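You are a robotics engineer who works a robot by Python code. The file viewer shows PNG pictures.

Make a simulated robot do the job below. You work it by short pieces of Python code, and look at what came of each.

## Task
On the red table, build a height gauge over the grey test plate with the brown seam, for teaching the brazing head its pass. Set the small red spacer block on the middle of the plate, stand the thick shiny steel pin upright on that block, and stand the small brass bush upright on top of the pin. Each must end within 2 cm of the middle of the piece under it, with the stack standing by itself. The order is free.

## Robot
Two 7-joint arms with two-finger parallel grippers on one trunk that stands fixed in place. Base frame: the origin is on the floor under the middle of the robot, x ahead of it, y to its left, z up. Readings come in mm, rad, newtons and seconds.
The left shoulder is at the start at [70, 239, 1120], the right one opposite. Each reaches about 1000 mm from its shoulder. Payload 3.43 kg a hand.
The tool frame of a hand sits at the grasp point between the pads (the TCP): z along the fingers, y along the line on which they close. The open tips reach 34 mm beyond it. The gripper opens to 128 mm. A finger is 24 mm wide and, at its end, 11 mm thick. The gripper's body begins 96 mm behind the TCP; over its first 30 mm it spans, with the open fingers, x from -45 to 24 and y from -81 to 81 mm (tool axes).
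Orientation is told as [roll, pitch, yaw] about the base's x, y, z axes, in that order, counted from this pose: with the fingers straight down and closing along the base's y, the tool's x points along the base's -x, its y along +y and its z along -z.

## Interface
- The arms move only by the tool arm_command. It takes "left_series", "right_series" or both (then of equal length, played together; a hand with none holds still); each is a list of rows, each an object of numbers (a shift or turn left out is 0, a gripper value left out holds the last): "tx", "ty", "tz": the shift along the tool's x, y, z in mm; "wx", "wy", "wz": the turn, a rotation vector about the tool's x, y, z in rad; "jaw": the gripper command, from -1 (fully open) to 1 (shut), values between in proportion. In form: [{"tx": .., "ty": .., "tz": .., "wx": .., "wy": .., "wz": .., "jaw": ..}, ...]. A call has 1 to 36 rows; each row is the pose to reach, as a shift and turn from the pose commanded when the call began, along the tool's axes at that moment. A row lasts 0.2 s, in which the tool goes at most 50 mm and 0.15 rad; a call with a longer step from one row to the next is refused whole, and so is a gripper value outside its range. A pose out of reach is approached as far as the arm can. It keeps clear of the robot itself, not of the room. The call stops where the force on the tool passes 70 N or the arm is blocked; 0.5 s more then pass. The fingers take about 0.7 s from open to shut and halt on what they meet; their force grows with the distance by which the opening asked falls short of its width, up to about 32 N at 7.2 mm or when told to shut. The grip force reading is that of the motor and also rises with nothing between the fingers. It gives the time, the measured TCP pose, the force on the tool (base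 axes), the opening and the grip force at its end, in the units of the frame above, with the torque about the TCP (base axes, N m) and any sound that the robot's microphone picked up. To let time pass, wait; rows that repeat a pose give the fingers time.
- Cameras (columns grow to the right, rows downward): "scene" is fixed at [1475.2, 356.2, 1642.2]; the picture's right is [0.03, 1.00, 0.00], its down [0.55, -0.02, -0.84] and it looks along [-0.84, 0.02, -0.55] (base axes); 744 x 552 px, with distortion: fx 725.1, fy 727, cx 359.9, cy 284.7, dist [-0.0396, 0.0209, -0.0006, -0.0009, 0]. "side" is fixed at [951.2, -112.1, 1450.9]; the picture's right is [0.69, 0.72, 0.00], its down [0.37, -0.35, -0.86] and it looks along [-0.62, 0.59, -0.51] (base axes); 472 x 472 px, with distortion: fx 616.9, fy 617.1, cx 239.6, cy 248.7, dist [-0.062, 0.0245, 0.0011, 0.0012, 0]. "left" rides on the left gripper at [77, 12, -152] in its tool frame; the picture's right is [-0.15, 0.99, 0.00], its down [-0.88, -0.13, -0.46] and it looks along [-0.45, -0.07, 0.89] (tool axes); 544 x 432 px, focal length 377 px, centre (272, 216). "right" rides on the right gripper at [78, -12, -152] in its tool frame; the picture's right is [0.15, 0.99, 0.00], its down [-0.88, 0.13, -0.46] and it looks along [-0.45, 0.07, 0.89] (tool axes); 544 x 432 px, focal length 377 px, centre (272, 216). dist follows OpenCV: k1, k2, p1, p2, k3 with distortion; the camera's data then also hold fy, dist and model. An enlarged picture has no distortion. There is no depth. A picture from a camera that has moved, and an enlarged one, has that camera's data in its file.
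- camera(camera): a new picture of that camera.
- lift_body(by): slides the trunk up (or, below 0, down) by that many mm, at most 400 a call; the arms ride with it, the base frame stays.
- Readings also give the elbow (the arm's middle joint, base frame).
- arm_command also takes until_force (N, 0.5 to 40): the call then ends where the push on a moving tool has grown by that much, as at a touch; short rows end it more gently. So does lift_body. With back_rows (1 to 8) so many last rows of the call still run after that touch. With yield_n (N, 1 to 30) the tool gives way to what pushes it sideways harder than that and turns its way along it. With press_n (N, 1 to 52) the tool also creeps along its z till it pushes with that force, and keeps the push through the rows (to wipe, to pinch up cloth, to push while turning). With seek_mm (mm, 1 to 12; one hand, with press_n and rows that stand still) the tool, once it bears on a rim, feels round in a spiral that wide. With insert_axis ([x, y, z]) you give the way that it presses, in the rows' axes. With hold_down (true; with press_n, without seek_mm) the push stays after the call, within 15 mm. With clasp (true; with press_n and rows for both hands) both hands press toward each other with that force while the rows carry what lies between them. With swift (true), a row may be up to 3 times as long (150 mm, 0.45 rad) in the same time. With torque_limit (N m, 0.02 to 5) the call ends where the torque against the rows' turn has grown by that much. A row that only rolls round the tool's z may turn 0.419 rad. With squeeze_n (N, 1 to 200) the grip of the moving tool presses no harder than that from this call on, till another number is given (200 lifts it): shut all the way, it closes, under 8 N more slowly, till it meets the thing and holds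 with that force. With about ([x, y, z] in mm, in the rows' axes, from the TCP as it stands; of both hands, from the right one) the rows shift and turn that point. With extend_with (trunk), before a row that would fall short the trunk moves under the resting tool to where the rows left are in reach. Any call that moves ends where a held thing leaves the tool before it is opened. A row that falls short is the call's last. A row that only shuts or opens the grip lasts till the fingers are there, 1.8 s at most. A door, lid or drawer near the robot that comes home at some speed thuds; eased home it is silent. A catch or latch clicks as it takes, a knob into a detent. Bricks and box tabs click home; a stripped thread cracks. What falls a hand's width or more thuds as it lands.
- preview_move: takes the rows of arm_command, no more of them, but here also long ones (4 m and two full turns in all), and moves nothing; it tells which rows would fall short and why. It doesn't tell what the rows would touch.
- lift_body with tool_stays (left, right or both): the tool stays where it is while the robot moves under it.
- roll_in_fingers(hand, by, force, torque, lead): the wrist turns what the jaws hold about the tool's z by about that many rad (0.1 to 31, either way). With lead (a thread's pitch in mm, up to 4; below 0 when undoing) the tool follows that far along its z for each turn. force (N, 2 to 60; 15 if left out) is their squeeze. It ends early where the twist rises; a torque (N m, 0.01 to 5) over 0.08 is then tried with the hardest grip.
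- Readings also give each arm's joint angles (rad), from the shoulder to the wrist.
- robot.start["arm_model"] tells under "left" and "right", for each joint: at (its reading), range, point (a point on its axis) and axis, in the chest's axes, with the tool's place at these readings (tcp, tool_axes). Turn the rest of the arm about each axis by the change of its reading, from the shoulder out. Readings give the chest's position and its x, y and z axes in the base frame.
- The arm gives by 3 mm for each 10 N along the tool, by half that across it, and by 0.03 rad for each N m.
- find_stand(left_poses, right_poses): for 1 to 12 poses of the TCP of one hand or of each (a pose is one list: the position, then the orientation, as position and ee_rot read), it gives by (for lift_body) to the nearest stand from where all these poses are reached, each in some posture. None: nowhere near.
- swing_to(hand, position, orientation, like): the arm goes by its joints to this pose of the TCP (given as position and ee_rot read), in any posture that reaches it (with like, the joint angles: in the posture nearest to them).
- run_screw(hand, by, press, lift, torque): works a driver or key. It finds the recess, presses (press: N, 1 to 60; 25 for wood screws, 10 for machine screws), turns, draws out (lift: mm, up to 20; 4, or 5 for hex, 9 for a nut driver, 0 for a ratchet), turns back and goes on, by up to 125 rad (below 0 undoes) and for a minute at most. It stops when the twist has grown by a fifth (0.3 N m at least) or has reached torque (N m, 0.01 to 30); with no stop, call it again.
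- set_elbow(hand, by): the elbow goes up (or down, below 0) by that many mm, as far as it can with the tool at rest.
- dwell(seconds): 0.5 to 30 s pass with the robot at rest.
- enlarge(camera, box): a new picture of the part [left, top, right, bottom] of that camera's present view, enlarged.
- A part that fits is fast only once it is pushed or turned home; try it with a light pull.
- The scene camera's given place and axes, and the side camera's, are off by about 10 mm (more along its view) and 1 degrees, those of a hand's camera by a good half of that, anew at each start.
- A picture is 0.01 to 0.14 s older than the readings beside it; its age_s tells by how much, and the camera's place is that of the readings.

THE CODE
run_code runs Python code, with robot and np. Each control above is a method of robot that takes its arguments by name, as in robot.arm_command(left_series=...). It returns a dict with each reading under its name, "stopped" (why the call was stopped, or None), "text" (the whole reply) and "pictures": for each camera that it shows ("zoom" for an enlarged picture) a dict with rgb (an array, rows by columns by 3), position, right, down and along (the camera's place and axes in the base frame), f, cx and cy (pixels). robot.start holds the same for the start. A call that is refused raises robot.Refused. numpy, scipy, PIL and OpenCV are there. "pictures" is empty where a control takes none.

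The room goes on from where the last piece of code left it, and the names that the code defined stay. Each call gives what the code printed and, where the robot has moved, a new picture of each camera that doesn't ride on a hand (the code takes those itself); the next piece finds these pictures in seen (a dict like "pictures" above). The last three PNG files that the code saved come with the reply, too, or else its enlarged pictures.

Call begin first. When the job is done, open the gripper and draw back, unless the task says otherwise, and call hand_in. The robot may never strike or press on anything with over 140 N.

Request:
begin()

```text
The code runs in /workdir/runs/start0.
time_s: 0.0
left_position: [447.9, 576.1, 1062.2]
left_ee_rot: [-0.001, 0.0, 0.001]
left_force: [-0.2, 0.1, -0.3]
left_moment: [-0.01, -0.01, 0.0]
left_width: 128.2
left_finger_force: 0.1
left_joint angles: [-0.063, 1.944, 0.188, 1.796, 1.958, -1.597, 0.279]
left_elbow: [113.8, 636.1, 1282.7]
right_position: [589.0, 60.1, 1134.5]
right_ee_rot: [-0.001, 0.002, -0.001]
right_force: [-0.4, 0.0, -0.2]
right_moment: [-0.02, -0.01, -0.02]
right_width: 127.8
right_finger_force: 0.0
right_joint angles: [1.815, 0.059, -1.218, 1.328, -1.407, 1.977, -1.796]
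right_elbow: [484.7, -233.8, 1235.5]
trunk travel left (down, up): [-600.0, 340.0]
chest position: [3.2, 3.0, 1119.7]
chest axes: [[1.0, 0.0004, -0.0035], [-0.0004, 1.0, -0.0023], [0.0035, 0.0023, 1.0]]
at 0 s; pictures: scene, side
```

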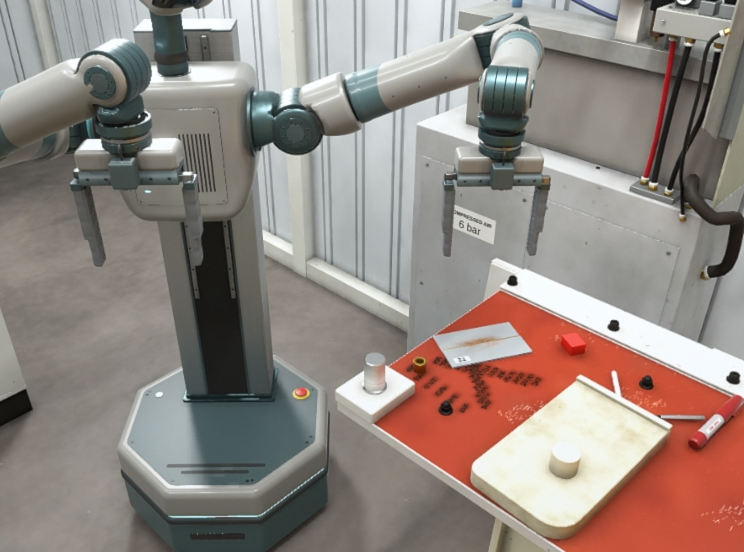

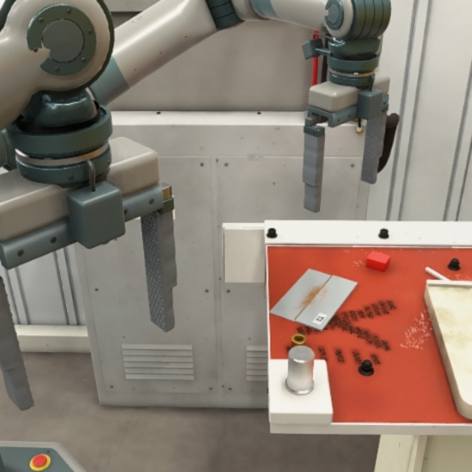

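```python
from PIL import Image
def save(p,name):
    Image.fromarray(np.asarray(p['rgb']).astype(np.uint8)).save(name)
print(robot.start.keys())
for k,v in robot.start['pictures'].items():
    print(k,{a:b for a,b in v.items() if a!='rgb'})
z1=robot.enlarge(camera='scene',box=[320,280,620,460])
save(z1['pictures']['zoom'],'z1.png')
z2=robot.enlarge(camera='side',box=[250,230,440,440])
save(z2['pictures']['zoom'],'z2.png')
l=robot.camera(camera='left')
save(l['pictures']['left'],'l.png')
print({a:b for a,b in l['pictures']['left'].items() if a!='rgb'})
print({a:b for a,b in z1['pictures']['zoom'].items() if a!='rgb'})
print(robot.start['arm_model'])
```

```text
dict_keys(['stopped', 'text', 'time_s', 'left_position', 'left_ee_rot', 'left_force', 'left_moment', 'left_width', 'left_finger_force', 'left_joint angles', 'left_elbow', 'right_position', 'right_ee_rot', 'right_force', 'right_moment', 'right_width', 'right_finger_force', 'right_joint angles', 'right_elbow', 'trunk travel left (down, up)', 'chest position', 'chest axes', 'pictures', 'arm_model'])
scene {'position': array([1475.2,  356.2, 1642.2]), 'right': array([0.0278, 0.9996, 0.    ]), 'down': array([ 0.5473, -0.0152, -0.8368]), 'along': array([-0.8365,  0.0233, -0.5475]), 'f': 725.1, 'cx': 359.9, 'cy': 284.7, 'fy': 727.0, 'dist': array([-0.0396,  0.0209, -0.0006, -0.0009,  0.    ]), 'model': 'radial', 'age_s': 0.042}
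right {'position': array([ 511.8,   50.6, 1287.2]), 'right': array([-0.1481,  0.9889, -0.0013]), 'down': array([0.8797, 0.1324, 0.4567]), 'along': array([ 0.4518,  0.0665, -0.8896]), 'f': 377.4, 'cx': 272.0, 'cy': 216.0, 'age_s': 0.045}
left {'position': array([ 369.3,  586.8, 1214.2]), 'right': array([ 1.456e-01,  9.893e-01, -5.000e-04]), 'down': array([ 0.8811, -0.1294,  0.4549]), 'along': array([ 0.45  , -0.0667, -0.8905]), 'f': 377.4, 'cx': 272.0, 'cy': 216.0, 'age_s': 0.049}
side {'position': array([ 951.2, -112.1, 1450.9]), 'right': array([0.6911, 0.7228, 0.    ]), 'down': array([ 0.3702, -0.354 , -0.8589]), 'along': array([-0.6208,  0.5936, -0.5122]), 'f': 616.9, 'cx': 239.6, 'cy': 248.7, 'fy': 617.1, 'dist': array([-0.062 ,  0.0245,  0.0011,  0.0012,  0.    ]), 'model': 'radial', 'age_s': 0.043}
{'position': array([ 369.3,  586.8, 1214.2]), 'right': array([ 1.456e-01,  9.893e-01, -5.000e-04]), 'down': array([ 0.8811, -0.1294,  0.4549]), 'along': array([ 0.45  , -0.0667, -0.8905]), 'f': 377.4, 'cx': 272.0, 'cy': 216.0, 'age_s': 0.049}
{'position': array([1475.2,  356.2, 1642.2]), 'right': array([0.0278, 0.9996, 0.    ]), 'down': array([ 0.5473, -0.0152, -0.8368]), 'along': array([-0.8365,  0.0233, -0.5475]), 'f': 1785.1, 'cx': 98.4, 'cy': 64.5, 'age_s': 0.042}
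{'left': {'at': [-0.06248, 1.94482, 0.18902, 1.79647, 1.95913, -1.59733, 0.27995], 'range': [[-1.15192, 2.96706], [-0.40143, 2.56563], [-2.56563, 2.56563], [0.03491, 2.51327], [-2.86234, 2.86234], [-2.00713, 2.00713], [-3.00197, 3.00197]], 'point': [[66.1, 160.7, 1.0], [66.1, 236.9, 1.1], [68.8, 356.4, 48.3], [107.6, 633.0, 162.1], [219.0, 632.5, 178.0], [439.0, 569.5, 185.2], [439.3, 569.7, 130.2]], 'axis': [[0.0, -1.0, -0.0023], [0.9983, 0.0001, -0.0589], [-0.0215, -0.93, -0.3669], [0.1336, 0.361, -0.923], [-0.9609, 0.2753, -0.0314], [-0.2752, -0.9614, -0.0056], [-0.0063, -0.004, 1.0]], 'slides': [False, False, False, False, False, False, False], 'tcp': [440.5, 570.4, -50.8], 'tool_axes': [[-1.0, -0.0011, -0.0063], [-0.0012, 1.0, 0.004], [0.0063, 0.004, -1.0]]}, 'right': {'at': [1.81567, 0.06004, -1.21841, 1.32837, -1.40761, 1.97659, -1.79647], 'range': [[-1.15192, 2.96706], [-0.40143, 2.56563], [-2.56563, 2.56563], [0.03491, 2.51327], [-2.86234, 2.86234], [-2.00713, 2.00713], [-3.00197, 3.00197]], 'point': [[66.1, -165.9, 0.2], [66.1, -242.0, 0.0], [190.4, -249.8, 31.6], [479.6, -237.4, 116.6], [532.3, -150.3, 164.6], [578.7, 54.3, 256.0], [579.1, 54.5, 201.0]], 'axis': [[0.0, -1.0, -0.0023], [0.2459, 0.0022, -0.9693], [0.9675, -0.0606, 0.2453], [-0.2509, -0.3466, 0.9038], [0.2028, 0.8941, 0.3992], [-0.9747, 0.2234, -0.0051], [0.006, 0.0036, -1.0]], 'slides': [False, False, False, False, False, False, False], 'tcp': [580.2, 55.2, 20.0], 'tool_axes': [[-1.0, -0.0003, -0.006], [-0.0003, 1.0, 0.0036], [0.006, 0.0036, -1.0]]}}
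at 0 s; pictures: z1.png, z2.png, l.png
```

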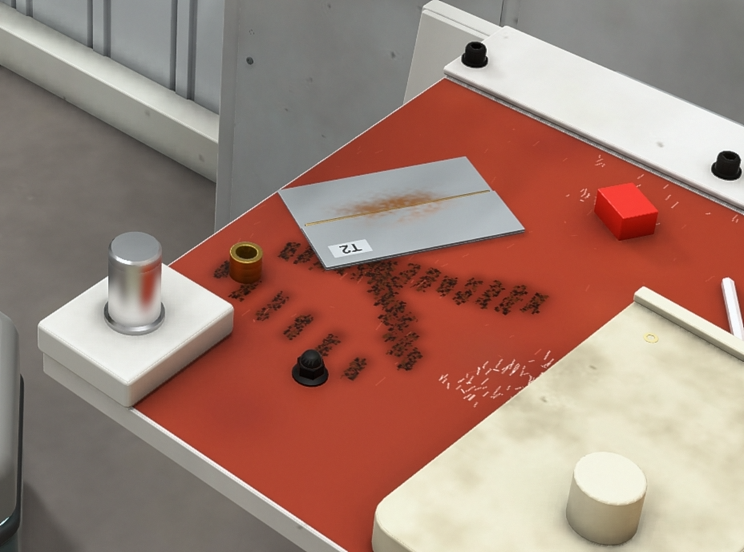

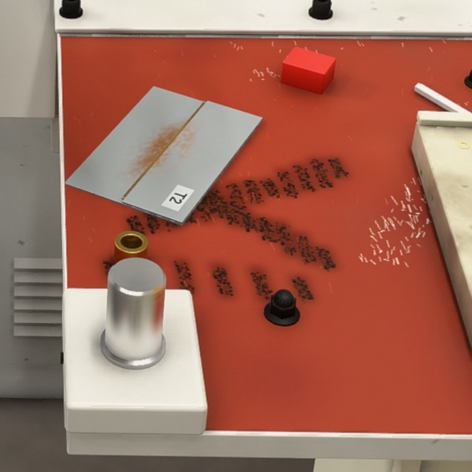

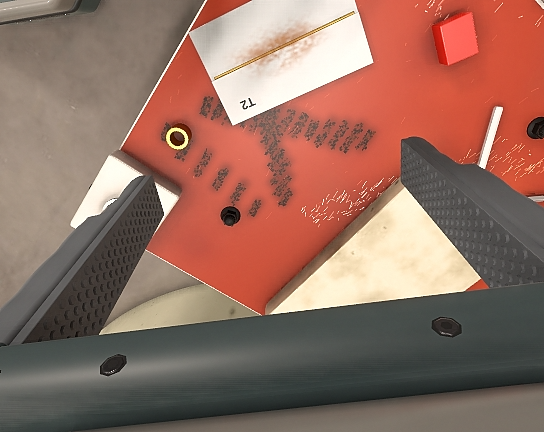

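```python
import cv2
from scipy.spatial.transform import Rotation as Rot
def ray(p,u,v):
    f=p['f']; fy=p.get('fy',f)
    if 'dist' in p and p['dist'] is not None:
        K=np.array([[f,0,p['cx']],[0,fy,p['cy']],[0,0,1]])
        x,y=cv2.undistortPoints(np.array([[[u,v]]],float),K,np.array(p['dist'],float))[0,0]
    else:
        x=(u-p['cx'])/f; y=(v-p['cy'])/fy
    d=np.array(p['along'])+x*np.array(p['right'])+y*np.array(p['down'])
    return np.array(p['position'],float),d/np.linalg.norm(d)
def tri(*rs):
    A=np.zeros((3,3));b=np.zeros(3)
    for o,d in rs:
        M=np.eye(3)-np.outer(d,d);A+=M;b+=M@o
    X=np.linalg.solve(A,b)
    return X.round(1),[round(float(np.linalg.norm(np.cross(X-o,d))),1) for o,d in rs]
def onz(p,u,v,z):
    o,d=ray(p,u,v); return o+d*(z-o[2])/d[2]
def proj(p,X):
    q=np.array(X,float)-p['position']
    a=q@p['along']
    return np.array([p['cx']+p['f']*(q@p['right'])/a, p['cy']+p.get('fy',p['f'])*(q@p['down'])/a])
Z1=z1['pictures']['zoom'];Z2=z2['pictures']['zoom'];L0=l['pictures']['left']
print('bush',tri(ray(Z1,246,251),ray(Z2,131,242),ray(L0,177,138)))
print('block',tri(ray(Z1,626,196),ray(Z2,309,59),ray(L0,457,39)))
print('pin top',tri(ray(Z1,135,246),ray(Z2,136,276)))
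print('pin base',tri(ray(Z1,135,316),ray(Z2,133,346)))
for a,b,c in [((279,190),(66,183),(189,32)),((325,268),(183,222),(233,125)),((524,230),(262,118),(373,62))]:
    print('plate',tri(ray(Z1,*a),ray(Z2,*b),ray(L0,*c)))
print('plate',tri(ray(Z1,466,157),ray(Z2,155,87)))
a=robot.enlarge(camera='scene',box=[330,330,450,430]);save(a['pictures']['zoom'],'a.png');Za=a['pictures']['zoom']
b=robot.enlarge(camera='side',box=[260,320,350,410]);save(b['pictures']['zoom'],'b.png');Zb=b['pictures']['zoom']
c=robot.enlarge(camera='scene',box=[520,310,640,400]);save(c['pictures']['zoom'],'c.png');Zc=c['pictures']['zoom']
```

```text
bush (array([463.9, 483.2, 825.3]), [10.9, 4.0, 10.9])
block (array([410.6, 772.7, 825.1]), [12.0, 9.5, 15.9])
pin top (array([532. , 408.2, 881.4]), [3.1, 3.1])
pin base (array([532.8, 409.3, 821. ]), [4.1, 4.1])
plate (array([368.6, 517.4, 808.3]), [12.4, 4.1, 11.7])
plate (array([463.5, 542.1, 808.5]), [11.3, 6.0, 11.8])
plate (array([421.6, 696. , 805.9]), [12.4, 8.8, 14.0])
plate (array([315.3, 686.8, 795. ]), [5.7, 5.7])
at 0 s; pictures: a.png, b.png, c.png
```

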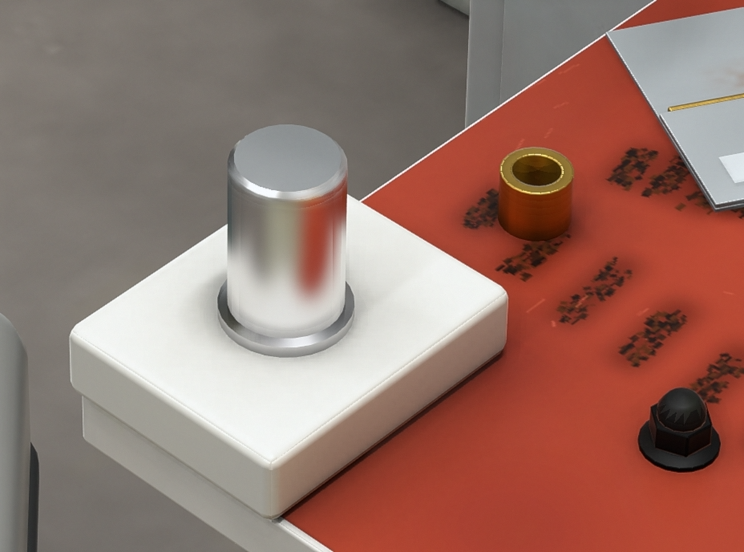

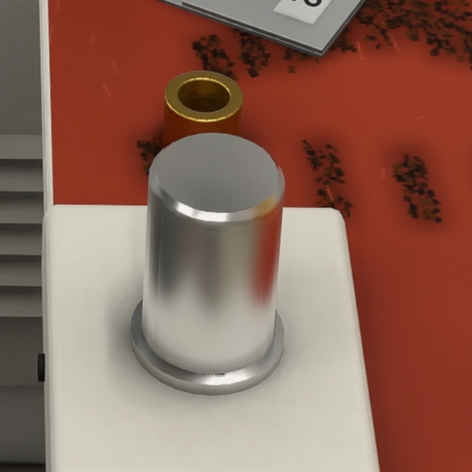

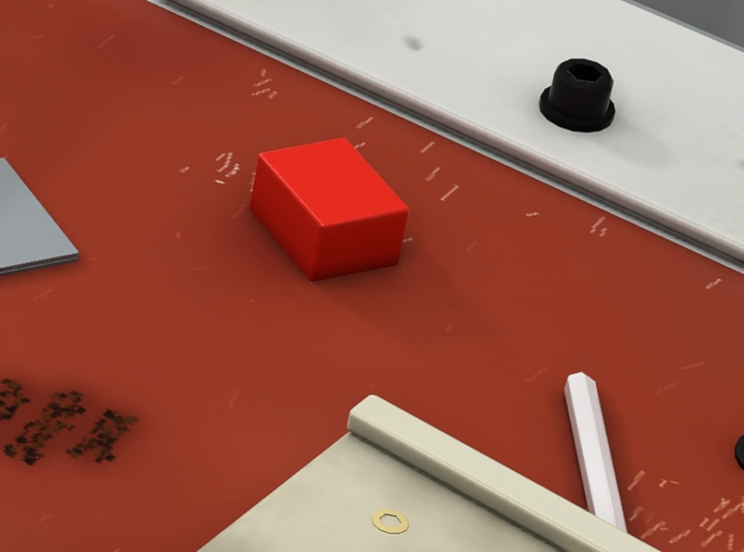

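```python
R0=np.diag([-1.,1,-1])
def Rof(rpy): return Rot.from_euler('xyz',rpy).as_matrix()@R0
S={'r':robot.start}
def upd(r):
    if 'left_position' in r: S['r']=r
    return r
def pose():
    r=S['r']; return np.array(r['left_position'],float),Rof(r['left_ee_rot'])
def mkrows(pos,R=None,jaw=None,step=25,astep=0.09,hold=0,ease=True):
    p0,Rc=pose()
    if R is None: R=Rc
    d=Rc.T@(np.array(pos,float)-p0); w=Rot.from_matrix(Rc.T@R).as_rotvec()
    k=1.5 if ease else 1
    n=int(max(1,np.ceil(k*np.linalg.norm(d)/step),np.ceil(k*np.linalg.norm(w)/astep)))
    n=min(n,36-hold)
    rows=[]
    for i in list(range(1,n+1))+[n]*hold:
        s=i/n
        if ease: s=3*s*s-2*s**3
        row=dict(zip(['tx','ty','tz','wx','wy','wz'],[float(x) for x in list(d*s)+list(w*s)]))
        if jaw is not None: row['jaw']=float(jaw)
        rows.append(row)
    return rows
def show(r):
    print('t',r['time_s'],'stop',r['stopped'],'pos',r['left_position'],'rot',r['left_ee_rot'],'F',r['left_force'],'M',r['left_moment'],'w',r['left_width'],'ff',r['left_finger_force'],'elb',r['left_elbow'])
def go(pos,rpy=None,jaw=None,step=30,astep=0.1,hold=0,ease=True,**kw):
    rows=mkrows(pos,None if rpy is None else Rof(rpy),jaw,step,astep,hold,ease)
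    r=upd(robot.arm_command(left_series=rows,**kw)); show(r); return r
def prev(pos,rpy=None):
    r=robot.preview_move(left_series=mkrows(pos,None if rpy is None else Rof(rpy),None,40,0.12,0,False)); print(r['text'])
V={}
def snap(name):
    r=robot.camera(camera='left'); p=r['pictures']['left']; p['tcp']=pose(); V[name]=p; save(p,name+'.png'); return p
L0['tcp']=pose();V['l0']=L0
prev([400,620,1040],[0,0,0])
prev([450,450,1040],[0,0,0])
prev([380,720,1000],[0,0,0])
print('cab',tri(ray(robot.start['pictures']['scene'],501,259),ray(robot.start['pictures']['side'],223,223)))
```

```text
every row is in reach
every row is in reach
every row is in reach
cab (array([ 14.6, 732.1, 760.9]), [7.1, 7.1])
at 0 s; pictures: scene, side
```

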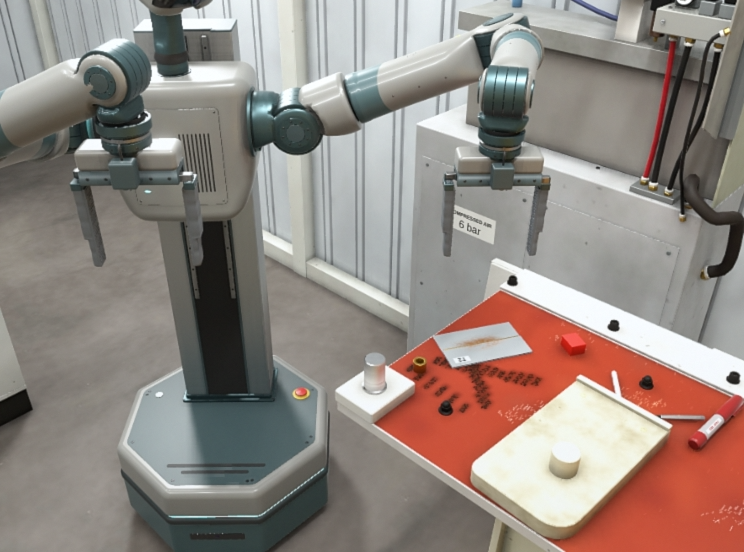

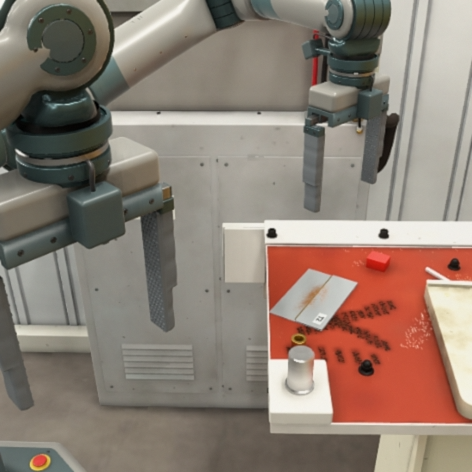

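```python
SC=robot.start['pictures']['scene'];SD=robot.start['pictures']['side']
print(onz(SD,100,404,0),onz(SD,265,406,0))
for z in (800,900,1000): print(z,onz(SC,416,124,z),onz(SC,700,232,z),onz(SD,110,128,z),onz(SD,370,128,z))
go([370,590,1020],[0,0,0]);snap('v1')
go([420,450,1020],[0,0,0]);snap('v2')
```

```text
[-409.97628137  562.21123494    0.        ] [-35.43433183 944.40377476   0.        ]
800 [-746.74005056  598.51540799  800.        ] [ -19.51390074 1217.76744937  800.        ] [-641.89785739  856.23515992  800.        ] [ -85.68082689 1436.38562668  800.        ]
900 [-482.91434995  569.74369011  900.        ] [ 157.96340878 1115.46782346  900.        ] [-397.14476823  707.4665073   900.        ] [  73.61873171 1198.48646756  900.        ]
1000 [-219.08864934  540.97197223 1000.        ] [ 335.44071829 1013.16819756 1000.        ] [-152.39167906  558.69785467 1000.        ] [ 232.9182903   960.58730845 1000.        ]
t 2.3 stop None pos [368.4, 587.5, 1022.3] rot [-0.003, 0.002, 0.001] F [0.0, -0.6, -0.4] M [0.0, 0.0, -0.01] w 128.2 ff 0.0 elb [34.0, 652.6, 1240.8]
t 4.4 stop None pos [420.8, 449.5, 1018.9] rot [0.005, 0.0, 0.002] F [0.1, 0.3, 0.6] M [-0.01, 0.0, -0.01] w 128.2 ff 0.1 elb [132.7, 624.6, 1302.1]
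at 4 s; pictures: scene, side, v1.png, v2.png
```

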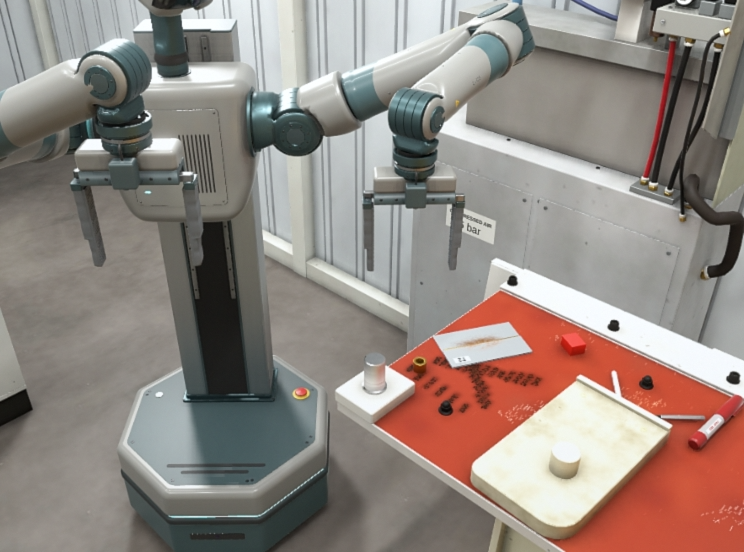

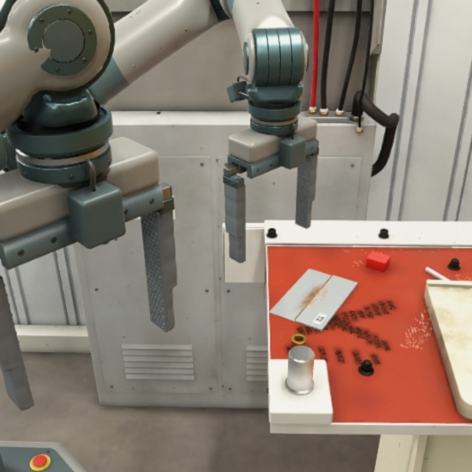

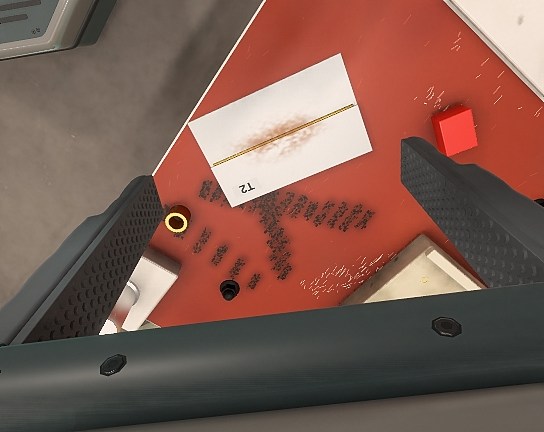

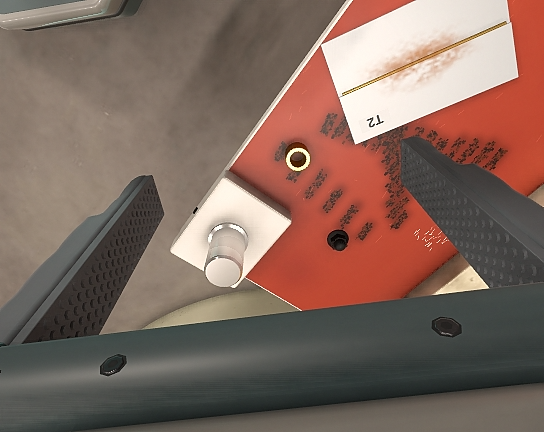

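```python
v1=V['v1'];v2=V['v2']
print('bush',tri(ray(L0,177,138),ray(v1,176,222),ray(v2,298,159)))
print('plate a',tri(ray(L0,189,32),ray(v1,188,124),ray(v2,321,45)))
print('plate b',tri(ray(L0,233,125),ray(v1,231,207),ray(v2,355,144)))
print('plate c',tri(ray(L0,373,62),ray(v1,372,150),ray(v2,519,76)))
print('block',tri(ray(L0,457,39),ray(v1,458,132)))
def zoom(name,box,cam='left'):
    r=robot.enlarge(camera=cam,box=box);p=r['pictures']['zoom'];p['tcp']=pose();V[name]=p;save(p,name+'.png');return p
zoom('v2z',[160,120,340,300])
go([380,600,960],[0,0,0]);snap('v3')
go([390,750,960],[0,0,0]);snap('v4')
```

```text
bush (array([462.7, 471. , 819.1]), [0.6, 0.7, 0.3])
plate a (array([366.3, 504.4, 801.3]), [1.4, 1.2, 0.8])
plate b (array([461.4, 529.6, 802.4]), [0.7, 0.4, 0.3])
plate c (array([419.3, 682.7, 801.9]), [0.4, 0.2, 0.3])
block (array([408.2, 759.7, 817.1]), [0.6, 0.6])
t 6.7 stop None pos [380.7, 600.0, 959.9] rot [0.0, -0.005, 0.0] F [1.0, 0.2, 0.4] M [0.01, 0.03, 0.03] w 128.2 ff 0.1 elb [43.2, 653.0, 1234.7]
t 8.8 stop None pos [390.5, 750.9, 960.3] rot [-0.001, 0.006, -0.002] F [0.3, -0.4, -0.4] M [0.0, 0.0, 0.02] w 128.2 ff 0.0 elb [61.8, 659.5, 1204.1]
at 9 s; pictures: scene, side, v2z.png, v3.png, v4.png
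```

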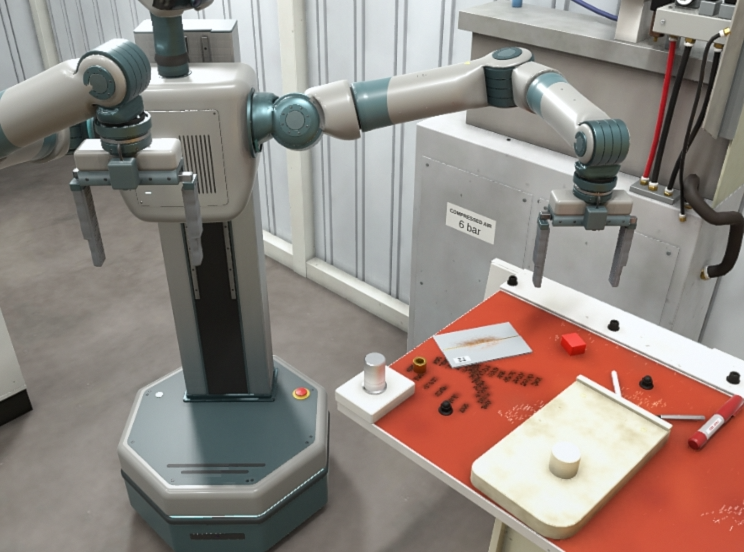

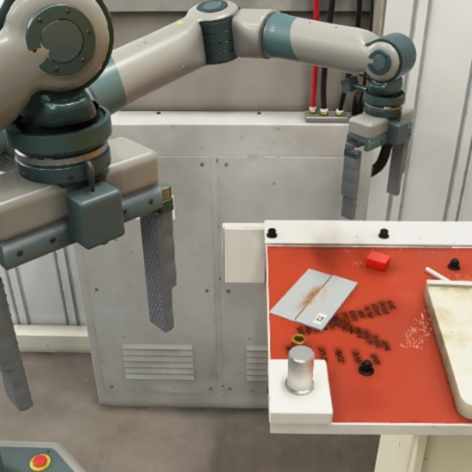

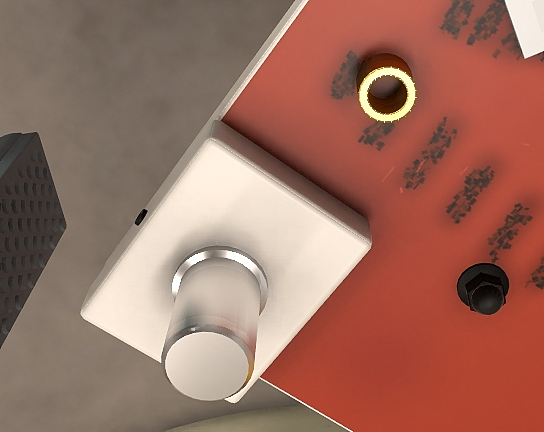

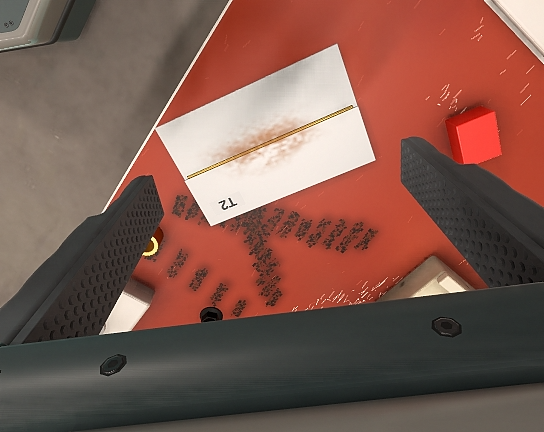

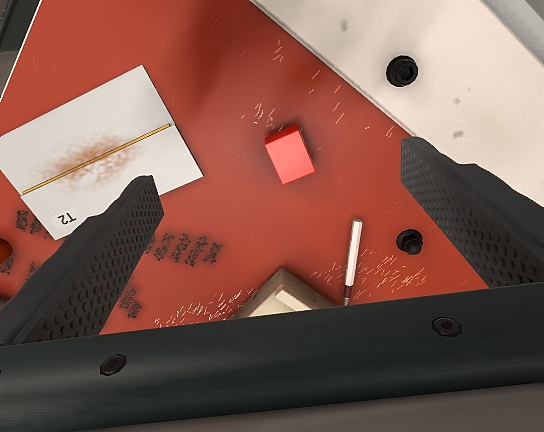

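```python
v3=V['v3'];v4=V['v4']
zoom('v4z',[240,110,340,200])
A=tri(ray(L0,189,32),ray(v1,188,124),ray(v2,321,45),ray(v3,156,127))
B=tri(ray(L0,233,125),ray(v1,231,207),ray(v2,355,144),ray(v3,212,226),ray(v4,55,240))
C=tri(ray(L0,373,62),ray(v1,372,150),ray(v2,519,76),ray(v3,376,160),ray(v4,203,177))
D=tri(ray(v1,340,53),ray(v3,337,44),ray(v4,142,65))
print(A,B,C,D,sep='\n'); print((A[0]+B[0]+C[0]+D[0])/4)
def crop(name,box,k=6):
    im=Image.fromarray(np.asarray(V[name]['rgb']).astype(np.uint8)).crop(box)
    im=im.resize((im.width*k,im.height*k),Image.BICUBIC); im.save('crop_'+name+'.png')
crop('v3',(430,90,520,180))
```

```text
(array([366.2, 504.3, 798.6]), [1.3, 1.7, 0.7, 1.3])
(array([461.8, 530. , 801.7]), [0.8, 0.7, 0.6, 1.6, 0.2])
(array([420. , 684. , 800.1]), [1.1, 0.8, 0.3, 1.4, 0.7])
(array([324.1, 657.8, 798.2]), [1.1, 0.8, 0.7])
[393.025 594.025 799.65 ]
at 9 s; pictures: v4z.png, crop_v3.png
```

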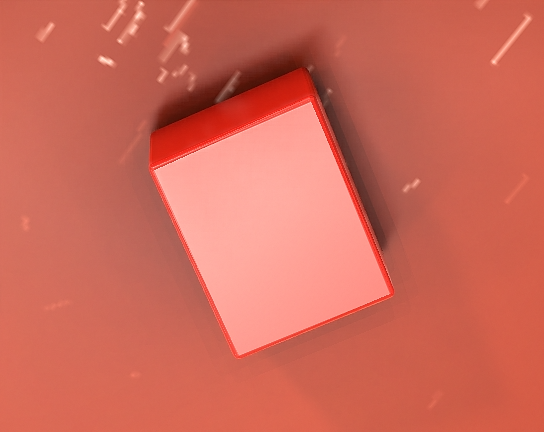

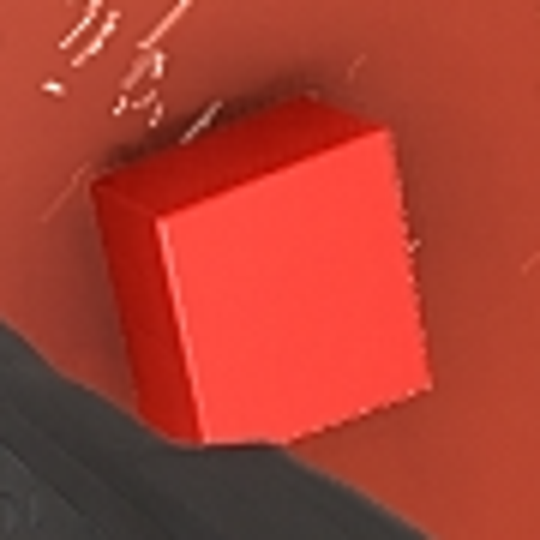

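```python
v4z=V['v4z'];v2z=V['v2z']
def c3(u,v): return ray(v3,430+u/6,90+v/6)
for a,b in [((151,168),(160,219)),((316,95),(389,128)),((395,295),(432,385))]:
    print('top',tri(ray(v4z,*a),c3(*b)))
for a,b in [((152,131),(91,184)),((305,67),(310,95))]:
    print('bot',tri(ray(v4z,*a),c3(*b)))
for z in (818,821,824):
    P=np.array([onz(v4z,*a,z) for a in [(151,168),(316,95),(395,295),(237,360)]])
    print(z,P.round(1),P.mean(0),[np.linalg.norm(P[i]-P[(i+1)%4]).round(1) for i in range(4)],[np.degrees(np.arctan2(*(P[(i+1)%4]-P[i])[[1,0]])).round(1) for i in range(4)])
# pin
print(tri(ray(v2z,206,365),ray(Za,288,158),ray(Zb,215,172)))
print(tri(ray(v2z,387,93),ray(Za,537,169),ray(Zb,204,95)))
for z in (875,885):
    print(z,onz(v2z,206,365,z),np.linalg.norm(onz(v2z,161,362,z)-onz(v2z,255,362,z)))
for z in (820,830):
    print(z,onz(v2z,220,290,z),np.linalg.norm(onz(v2z,172,290,z)-onz(v2z,268,290,z)))
print(np.linalg.norm(onz(v2z,358,93,819)-onz(v2z,416,93,819)))
```

```text
top (array([394.9, 744. , 818.4]), [0.0, 0.0])
top (array([387.3, 772.6, 817.3]), [0.3, 0.3])
top (array([423.3, 782.1, 818.1]), [0.0, 0.0])
bot (array([394.8, 743.8, 796.9]), [0.5, 0.5])
bot (array([387. , 772. , 798.1]), [0.2, 0.2])
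818 [[395.  743.9 818. ]
 [386.9 772.6 818. ]
 [423.3 782.1 818. ]
 [431.3 753.5 818. ]] [409.12461807 763.04620821 818.        ] [np.float64(29.8), np.float64(37.7), np.float64(29.7), np.float64(37.5)] [np.float64(105.8), np.float64(14.6), np.float64(-74.5), np.float64(-165.2)]
821 [[394.2 744.1 821. ]
 [386.1 772.5 821. ]
 [422.2 781.9 821. ]
 [430.1 753.6 821. ]] [408.13855304 763.04067419 821.        ] [np.float64(29.5), np.float64(37.3), np.float64(29.4), np.float64(37.1)] [np.float64(105.8), np.float64(14.6), np.float64(-74.5), np.float64(-165.2)]
824 [[393.3 744.3 824. ]
 [385.4 772.4 824. ]
 [421.1 781.7 824. ]
 [428.9 753.7 824. ]] [407.15248802 763.03514016 824.        ] [np.float64(29.2), np.float64(36.9), np.float64(29.1), np.float64(36.8)] [np.float64(105.8), np.float64(14.6), np.float64(-74.5), np.float64(-165.2)]
(array([537.2, 399.5, 889. ]), [10.8, 9.6, 4.8])
(array([463.9, 482.9, 822.9]), [12.6, 10.7, 6.4])
875 [544.53531396 385.32742331 875.        ] 37.11878366645343
885 [537.70947395 387.89250716 885.        ] 35.86222362358091
820 [542.89032739 385.81408649 820.        ] 43.087731272038724
830 [537.18284088 387.96265709 830.        ] 41.85805857591883
23.464188321570333
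at 9 s; pictures: none, as the robot has not moved
```

```python
def J(w): return 1-2*w/128
go([409.1,763,900],[0,0,0.255],jaw=J(62),hold=2);snap('v5')
zoom('v5z',[200,100,380,260])
z=zoom('s5',[510,250,650,380],'scene')
```

```text
t 10.2 stop None pos [409.5, 761.8, 899.4] rot [-0.002, 0.0, 0.252] F [-0.5, -0.7, -0.3] M [0.02, 0.03, 0.01] w 62.0 ff 0.1 elb [82.2, 665.3, 1163.4]
at 10 s; pictures: scene, side, v5.png, v5z.png, s5.png
```

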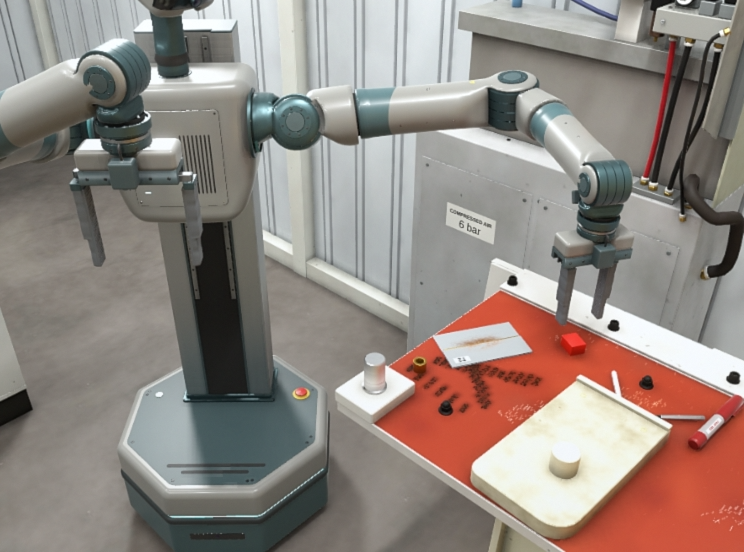

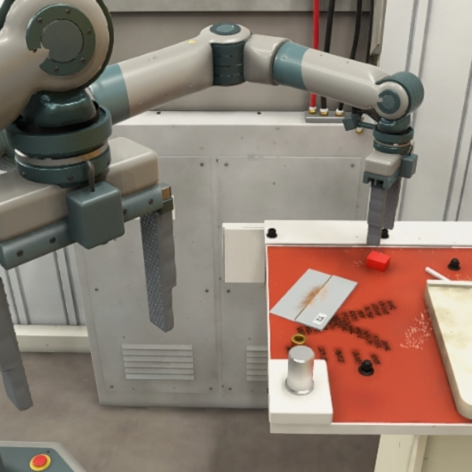

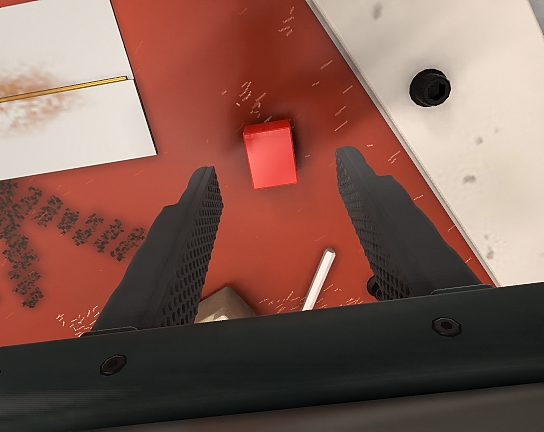

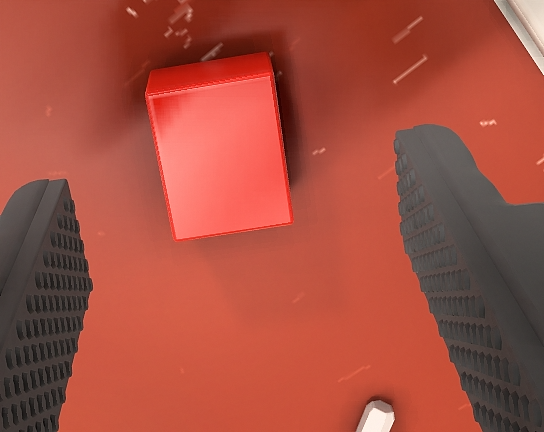

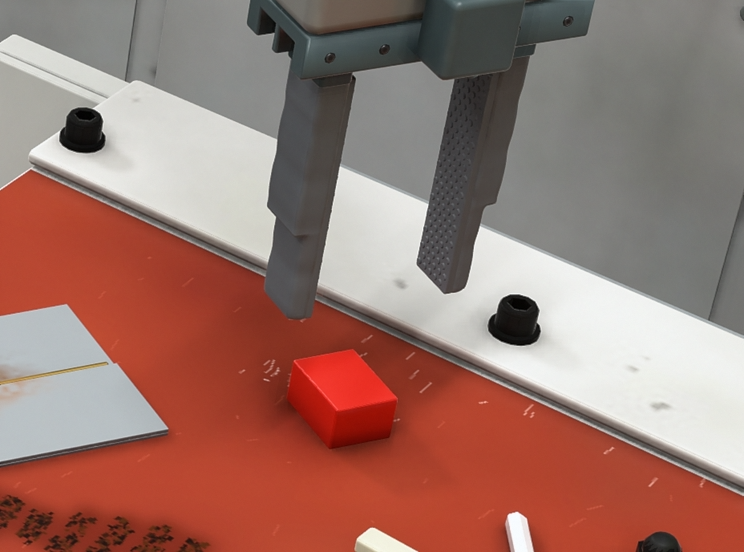

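```python
v5z=V['v5z'];v5=V['v5']
p,R=pose()
for sx in (12,-12):
    for sy in (-31,31):
        print(sx,sy,proj(v5z,p+R@np.array([sx,sy,34])).round(1))
for a,b in [((151,168),(146,96)),((316,95),(273,71)),((395,295),(294,223)),((237,360),(175,241))]:
    print(tri(ray(v4z,*a),ray(v5z,*b)),onz(v5z,*b,818).round(1))
```

```text
12 -31 [ 59.7 201.5]
12 31 [378.8 156.4]
-12 -31 [ 85.3 310.4]
-12 31 [388.  269.8]
(array([440.2, 734. , 658.5]), [0.4, 0.4]) [396.3 741.7 818. ]
(array([401.3, 774.5, 761. ]), [0.1, 0.1]) [387.5 770.3 818. ]
(array([435.1, 783.8, 788.8]), [0.7, 0.7]) [424.2 780.2 818. ]
(array([443.1, 752. , 790.5]), [1.0, 1.0]) [432.  751.4 818. ]
at 10 s; pictures: none, as the robot has not moved
```

```python
prev([400,600,950],[0,0,1.0]); prev([400,600,950],[0,0,-0.9])
go([409,763,950],[0,0,0.255],jaw=-1)
go([420,620,950],[0,0,1.0]);snap('v6')
go([420,590,950],[0,0,-0.9]);snap('v7')
```

```text
every row is in reach
every row is in reach
t 12.0 stop None pos [407.7, 764.5, 950.1] rot [-0.003, 0.002, 0.259] F [-0.3, 0.2, -0.2] M [-0.02, 0.01, 0.0] w 127.9 ff 0.0 elb [79.6, 666.8, 1170.4]
t 14.9 stop None pos [419.4, 618.7, 948.8] rot [0.004, -0.01, 1.0] F [0.1, 0.6, 0.4] M [-0.03, 0.0, 0.01] w 127.9 ff 0.1 elb [81.4, 668.6, 1180.6]
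t 21.0 stop None pos [421.7, 590.7, 950.9] rot [-0.005, -0.009, -0.903] F [-0.7, 1.4, 0.3] M [-0.03, 0.0, -0.03] w 127.9 ff 0.1 elb [87.4, 669.0, 1156.3]
at 21 s; pictures: scene, side, v6.png, v7.png
```

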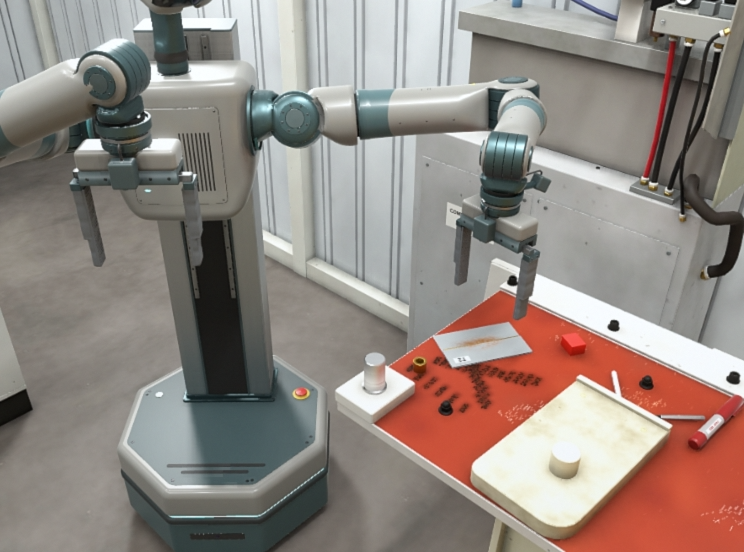

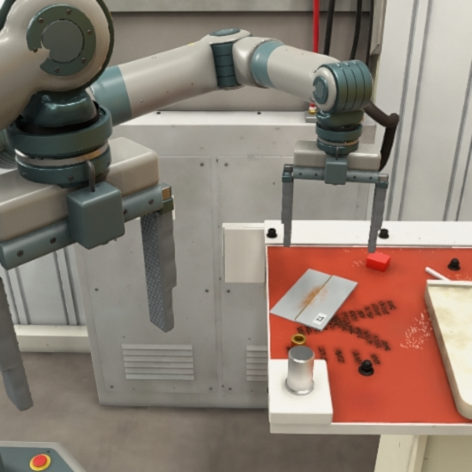

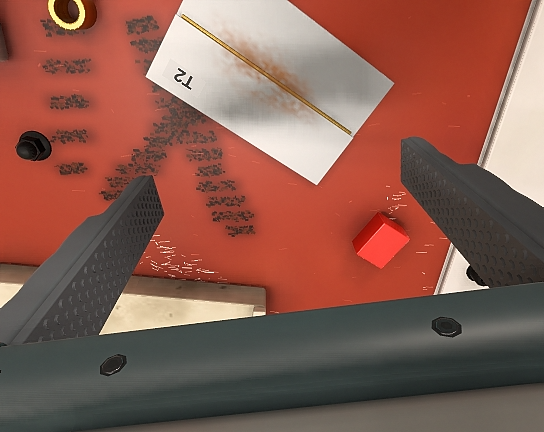

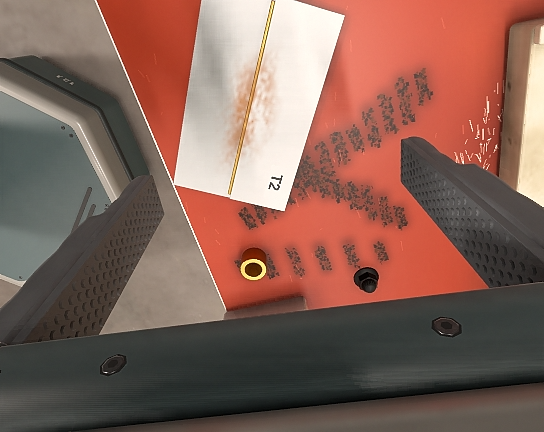

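```python
from scipy.optimize import least_squares
obs={'A':{'l0':(189,32),'v1':(188,124),'v2':(321,45),'v3':(156,127),'v7':(174,184)},
'B':{'l0':(233,125),'v1':(231,207),'v2':(355,144),'v3':(212,226),'v4':(55,240),'v6':(145,76),'v7':(285,211)},
'C':{'l0':(373,62),'v1':(372,150),'v2':(519,76),'v3':(376,160),'v4':(203,177),'v5':(157,154),'v6':(316,185),'v7':(345,15)},
'D':{'v1':(340,53),'v3':(337,44),'v4':(142,65),'v6':(394,82)},
'bush':{'l0':(177,138),'v1':(176,222),'v2z':(387,93),'v7':(253,269),'v6':(66,10)},
'k1':{'v4z':(151,168),'v5z':(146,96),'v3':(456.7,126.5)},
'k2':{'v4z':(316,95),'v5z':(273,71),'v3':(494.8,111.3)},
'k3':{'v4z':(395,295),'v5z':(294,223),'v3':(502,154.2),'v6':(381,269)},
'k4':{'v4z':(237,360),'v5z':(175,241)},
}
def corr(p,x):
    t,R=p['tcp']; q=dict(p)
    dR=R@Rot.from_rotvec(x[3:6]).as_matrix()@R.T
    q['position']=p['position']+R@x[:3]
    for k in('right','down','along'): q[k]=dR@p[k]
    return q
names=list(obs)
X0=np.array([tri(*[ray(V[v],*uv) for v,uv in obs[n].items()])[0] for n in names]); X0[-1]=[431,753,818]
tips=[((12,-31,34),(66,180)),((12,31,34),(397,132)),((-12,-31,34),(92,288)),((-12,31,34),(404,247))]
def res(x,wt=0.0):
    out=[]
    for i,n in enumerate(names):
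        X=x[6+3*i:9+3*i]
        for v,uv in obs[n].items():
            q=corr(V[v],x); out+=list((proj(q,X)-uv)*377.4/q['f'])
    out+=list(x[:3]/5)+list(x[3:6]/0.01)
    out.append(x[6+3*8+2]-x[6+3*7+2])
    q=corr(v5z,x);t,R=v5z['tcp']
    for a,uv in tips: out+=list(wt*(proj(q,t+R@np.array(a))-uv)*377.4/q['f'])
    return np.array(out)
for wt in (0,0.5):
    s=least_squares(res,np.r_[np.zeros(6),X0.ravel()],args=(wt,))
    print(wt,s.x[:6].round(4),np.sqrt(np.mean(s.fun**2)))
    for i,n in enumerate(names): print(n,s.x[6+3*i:9+3*i].round(1))
    print(res(s.x,1)[-8:].round(1))
CAL=s.x[:6].copy()
```

```text
0 [-3.8951e+00 -4.5650e+00 -7.1310e-01 -5.6000e-03 -5.8000e-03 -7.0000e-04] 0.6413332191590834
A [372.2 501.8 799.4]
B [468.  527.8 802.6]
C [425.8 681.7 802.6]
D [329.6 655.2 800.1]
bush [469.4 468.8 818.6]
k1 [400.5 740.5 822. ]
k2 [392.6 768.9 820.9]
k3 [428.6 778.5 821.7]
k4 [436.5 750.  821.7]
[ 2.3 -2.5 -1.  -1.9  2.  -1.4 -0.5 -1.7]
0.5 [-3.9997e+00 -4.1519e+00  2.0393e+00 -4.7000e-03 -5.5000e-03 -5.0000e-04] 0.6540291283306381
A [372.2 501.9 796.7]
B [467.9 527.9 799.9]
C [425.8 681.8 799.6]
D [329.5 655.3 797.4]
bush [469.4 468.8 815.8]
k1 [400.6 740.6 819. ]
k2 [392.6 769.  817.9]
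k3 [428.6 778.7 818.8]
k4 [436.5 750.2 818.7]
[ 1.2 -0.7 -0.6 -0.3  1.1  0.8 -0.1  0.4]
at 21 s; pictures: none, as the robot has not moved
```

```python
def C_(n): return corr(V[n],CAL)
go([414.6,759.6,930],[0,0,0.255],jaw=J(62))
go([414.6,759.6,865],[0,0,0.255],hold=1)
go([414.6,759.6,836],[0,0,0.255],until_force=5,step=10)
snap('v8');zoom('v8z',[190,110,370,254]);zoom('s8',[520,290,630,375],'scene')
```

```text
t 25.2 stop None pos [412.6, 758.9, 930.7] rot [0.008, -0.002, 0.259] F [0.0, 1.1, -0.7] M [0.0, 0.01, -0.01] w 62.5 ff 0.1 elb [85.7, 666.4, 1170.4]
t 26.8 stop None pos [414.6, 761.2, 865.6] rot [-0.006, -0.001, 0.25] F [0.1, 0.1, 0.3] M [-0.04, 0.0, 0.0] w 62.5 ff 0.1 elb [85.6, 663.3, 1156.3]
t 28.5 stop None pos [414.5, 758.2, 834.5] rot [0.001, -0.002, 0.259] F [-0.1, 0.3, -0.4] M [0.02, -0.05, 0.03] w 62.5 ff 0.0 elb [94.1, 669.5, 1142.1]
at 29 s; pictures: scene, side, v8.png, v8z.png, s8.png
```

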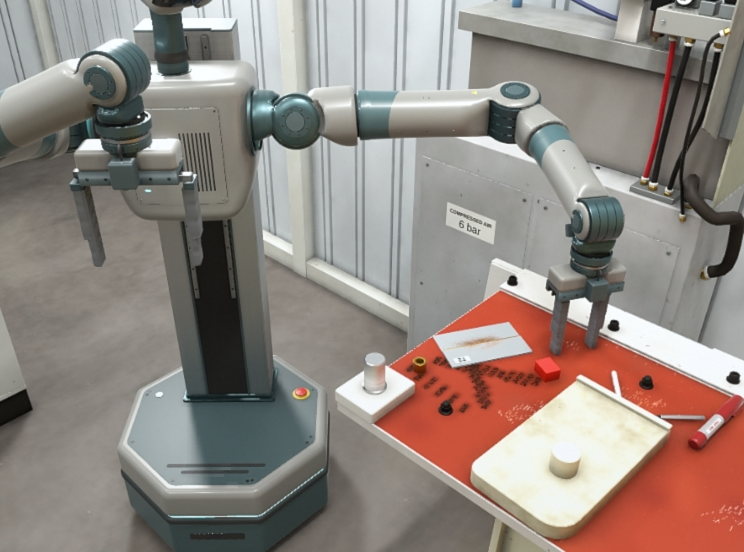

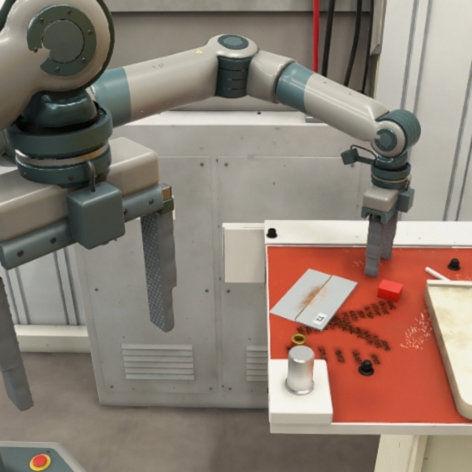

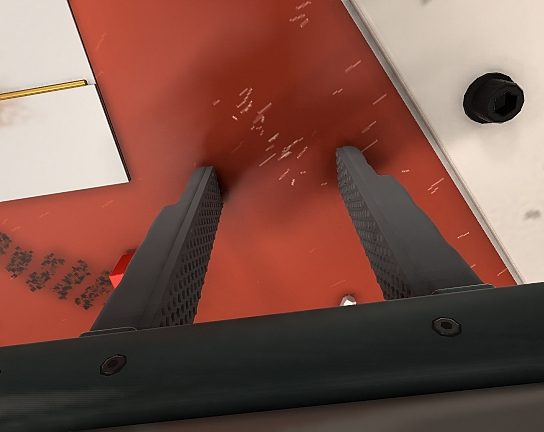

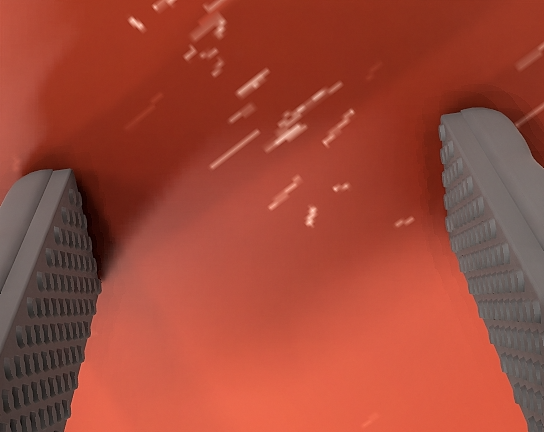

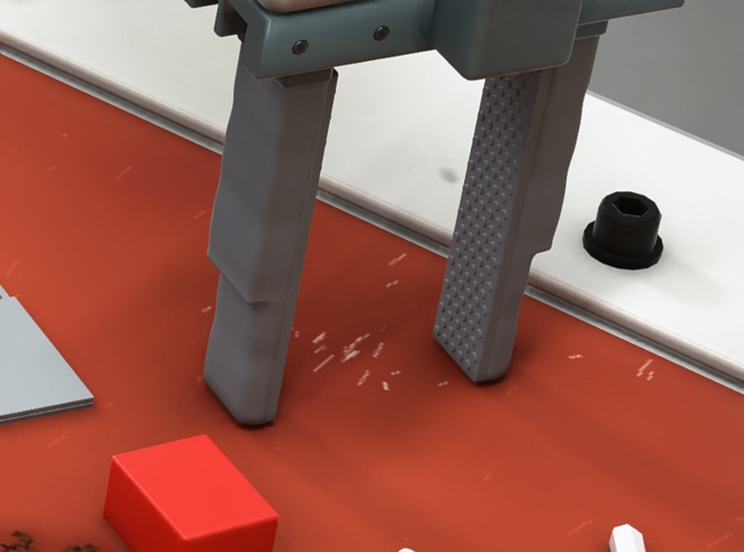

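```python
go([414.6,759.6,920],[0,0,0.255])
go([450,715,920],[0,0,0.255],hold=2)
snap('v9');zoom('v9z',[180,60,380,220]);zoom('s9',[420,290,620,440],'scene')
```

```text
t 30.0 stop None pos [414.7, 759.1, 919.3] rot [0.003, 0.006, 0.25] F [0.1, 0.5, -0.3] M [-0.01, -0.02, 0.03] w 62.5 ff 0.1 elb [87.8, 667.5, 1162.1]
t 31.1 stop None pos [451.4, 716.4, 921.6] rot [0.003, 0.001, 0.257] F [0.2, -0.1, 0.7] M [0.02, 0.01, 0.02] w 62.5 ff 0.0 elb [120.2, 665.7, 1093.6]
at 31 s; pictures: scene, side, v9.png, v9z.png, s9.png
```

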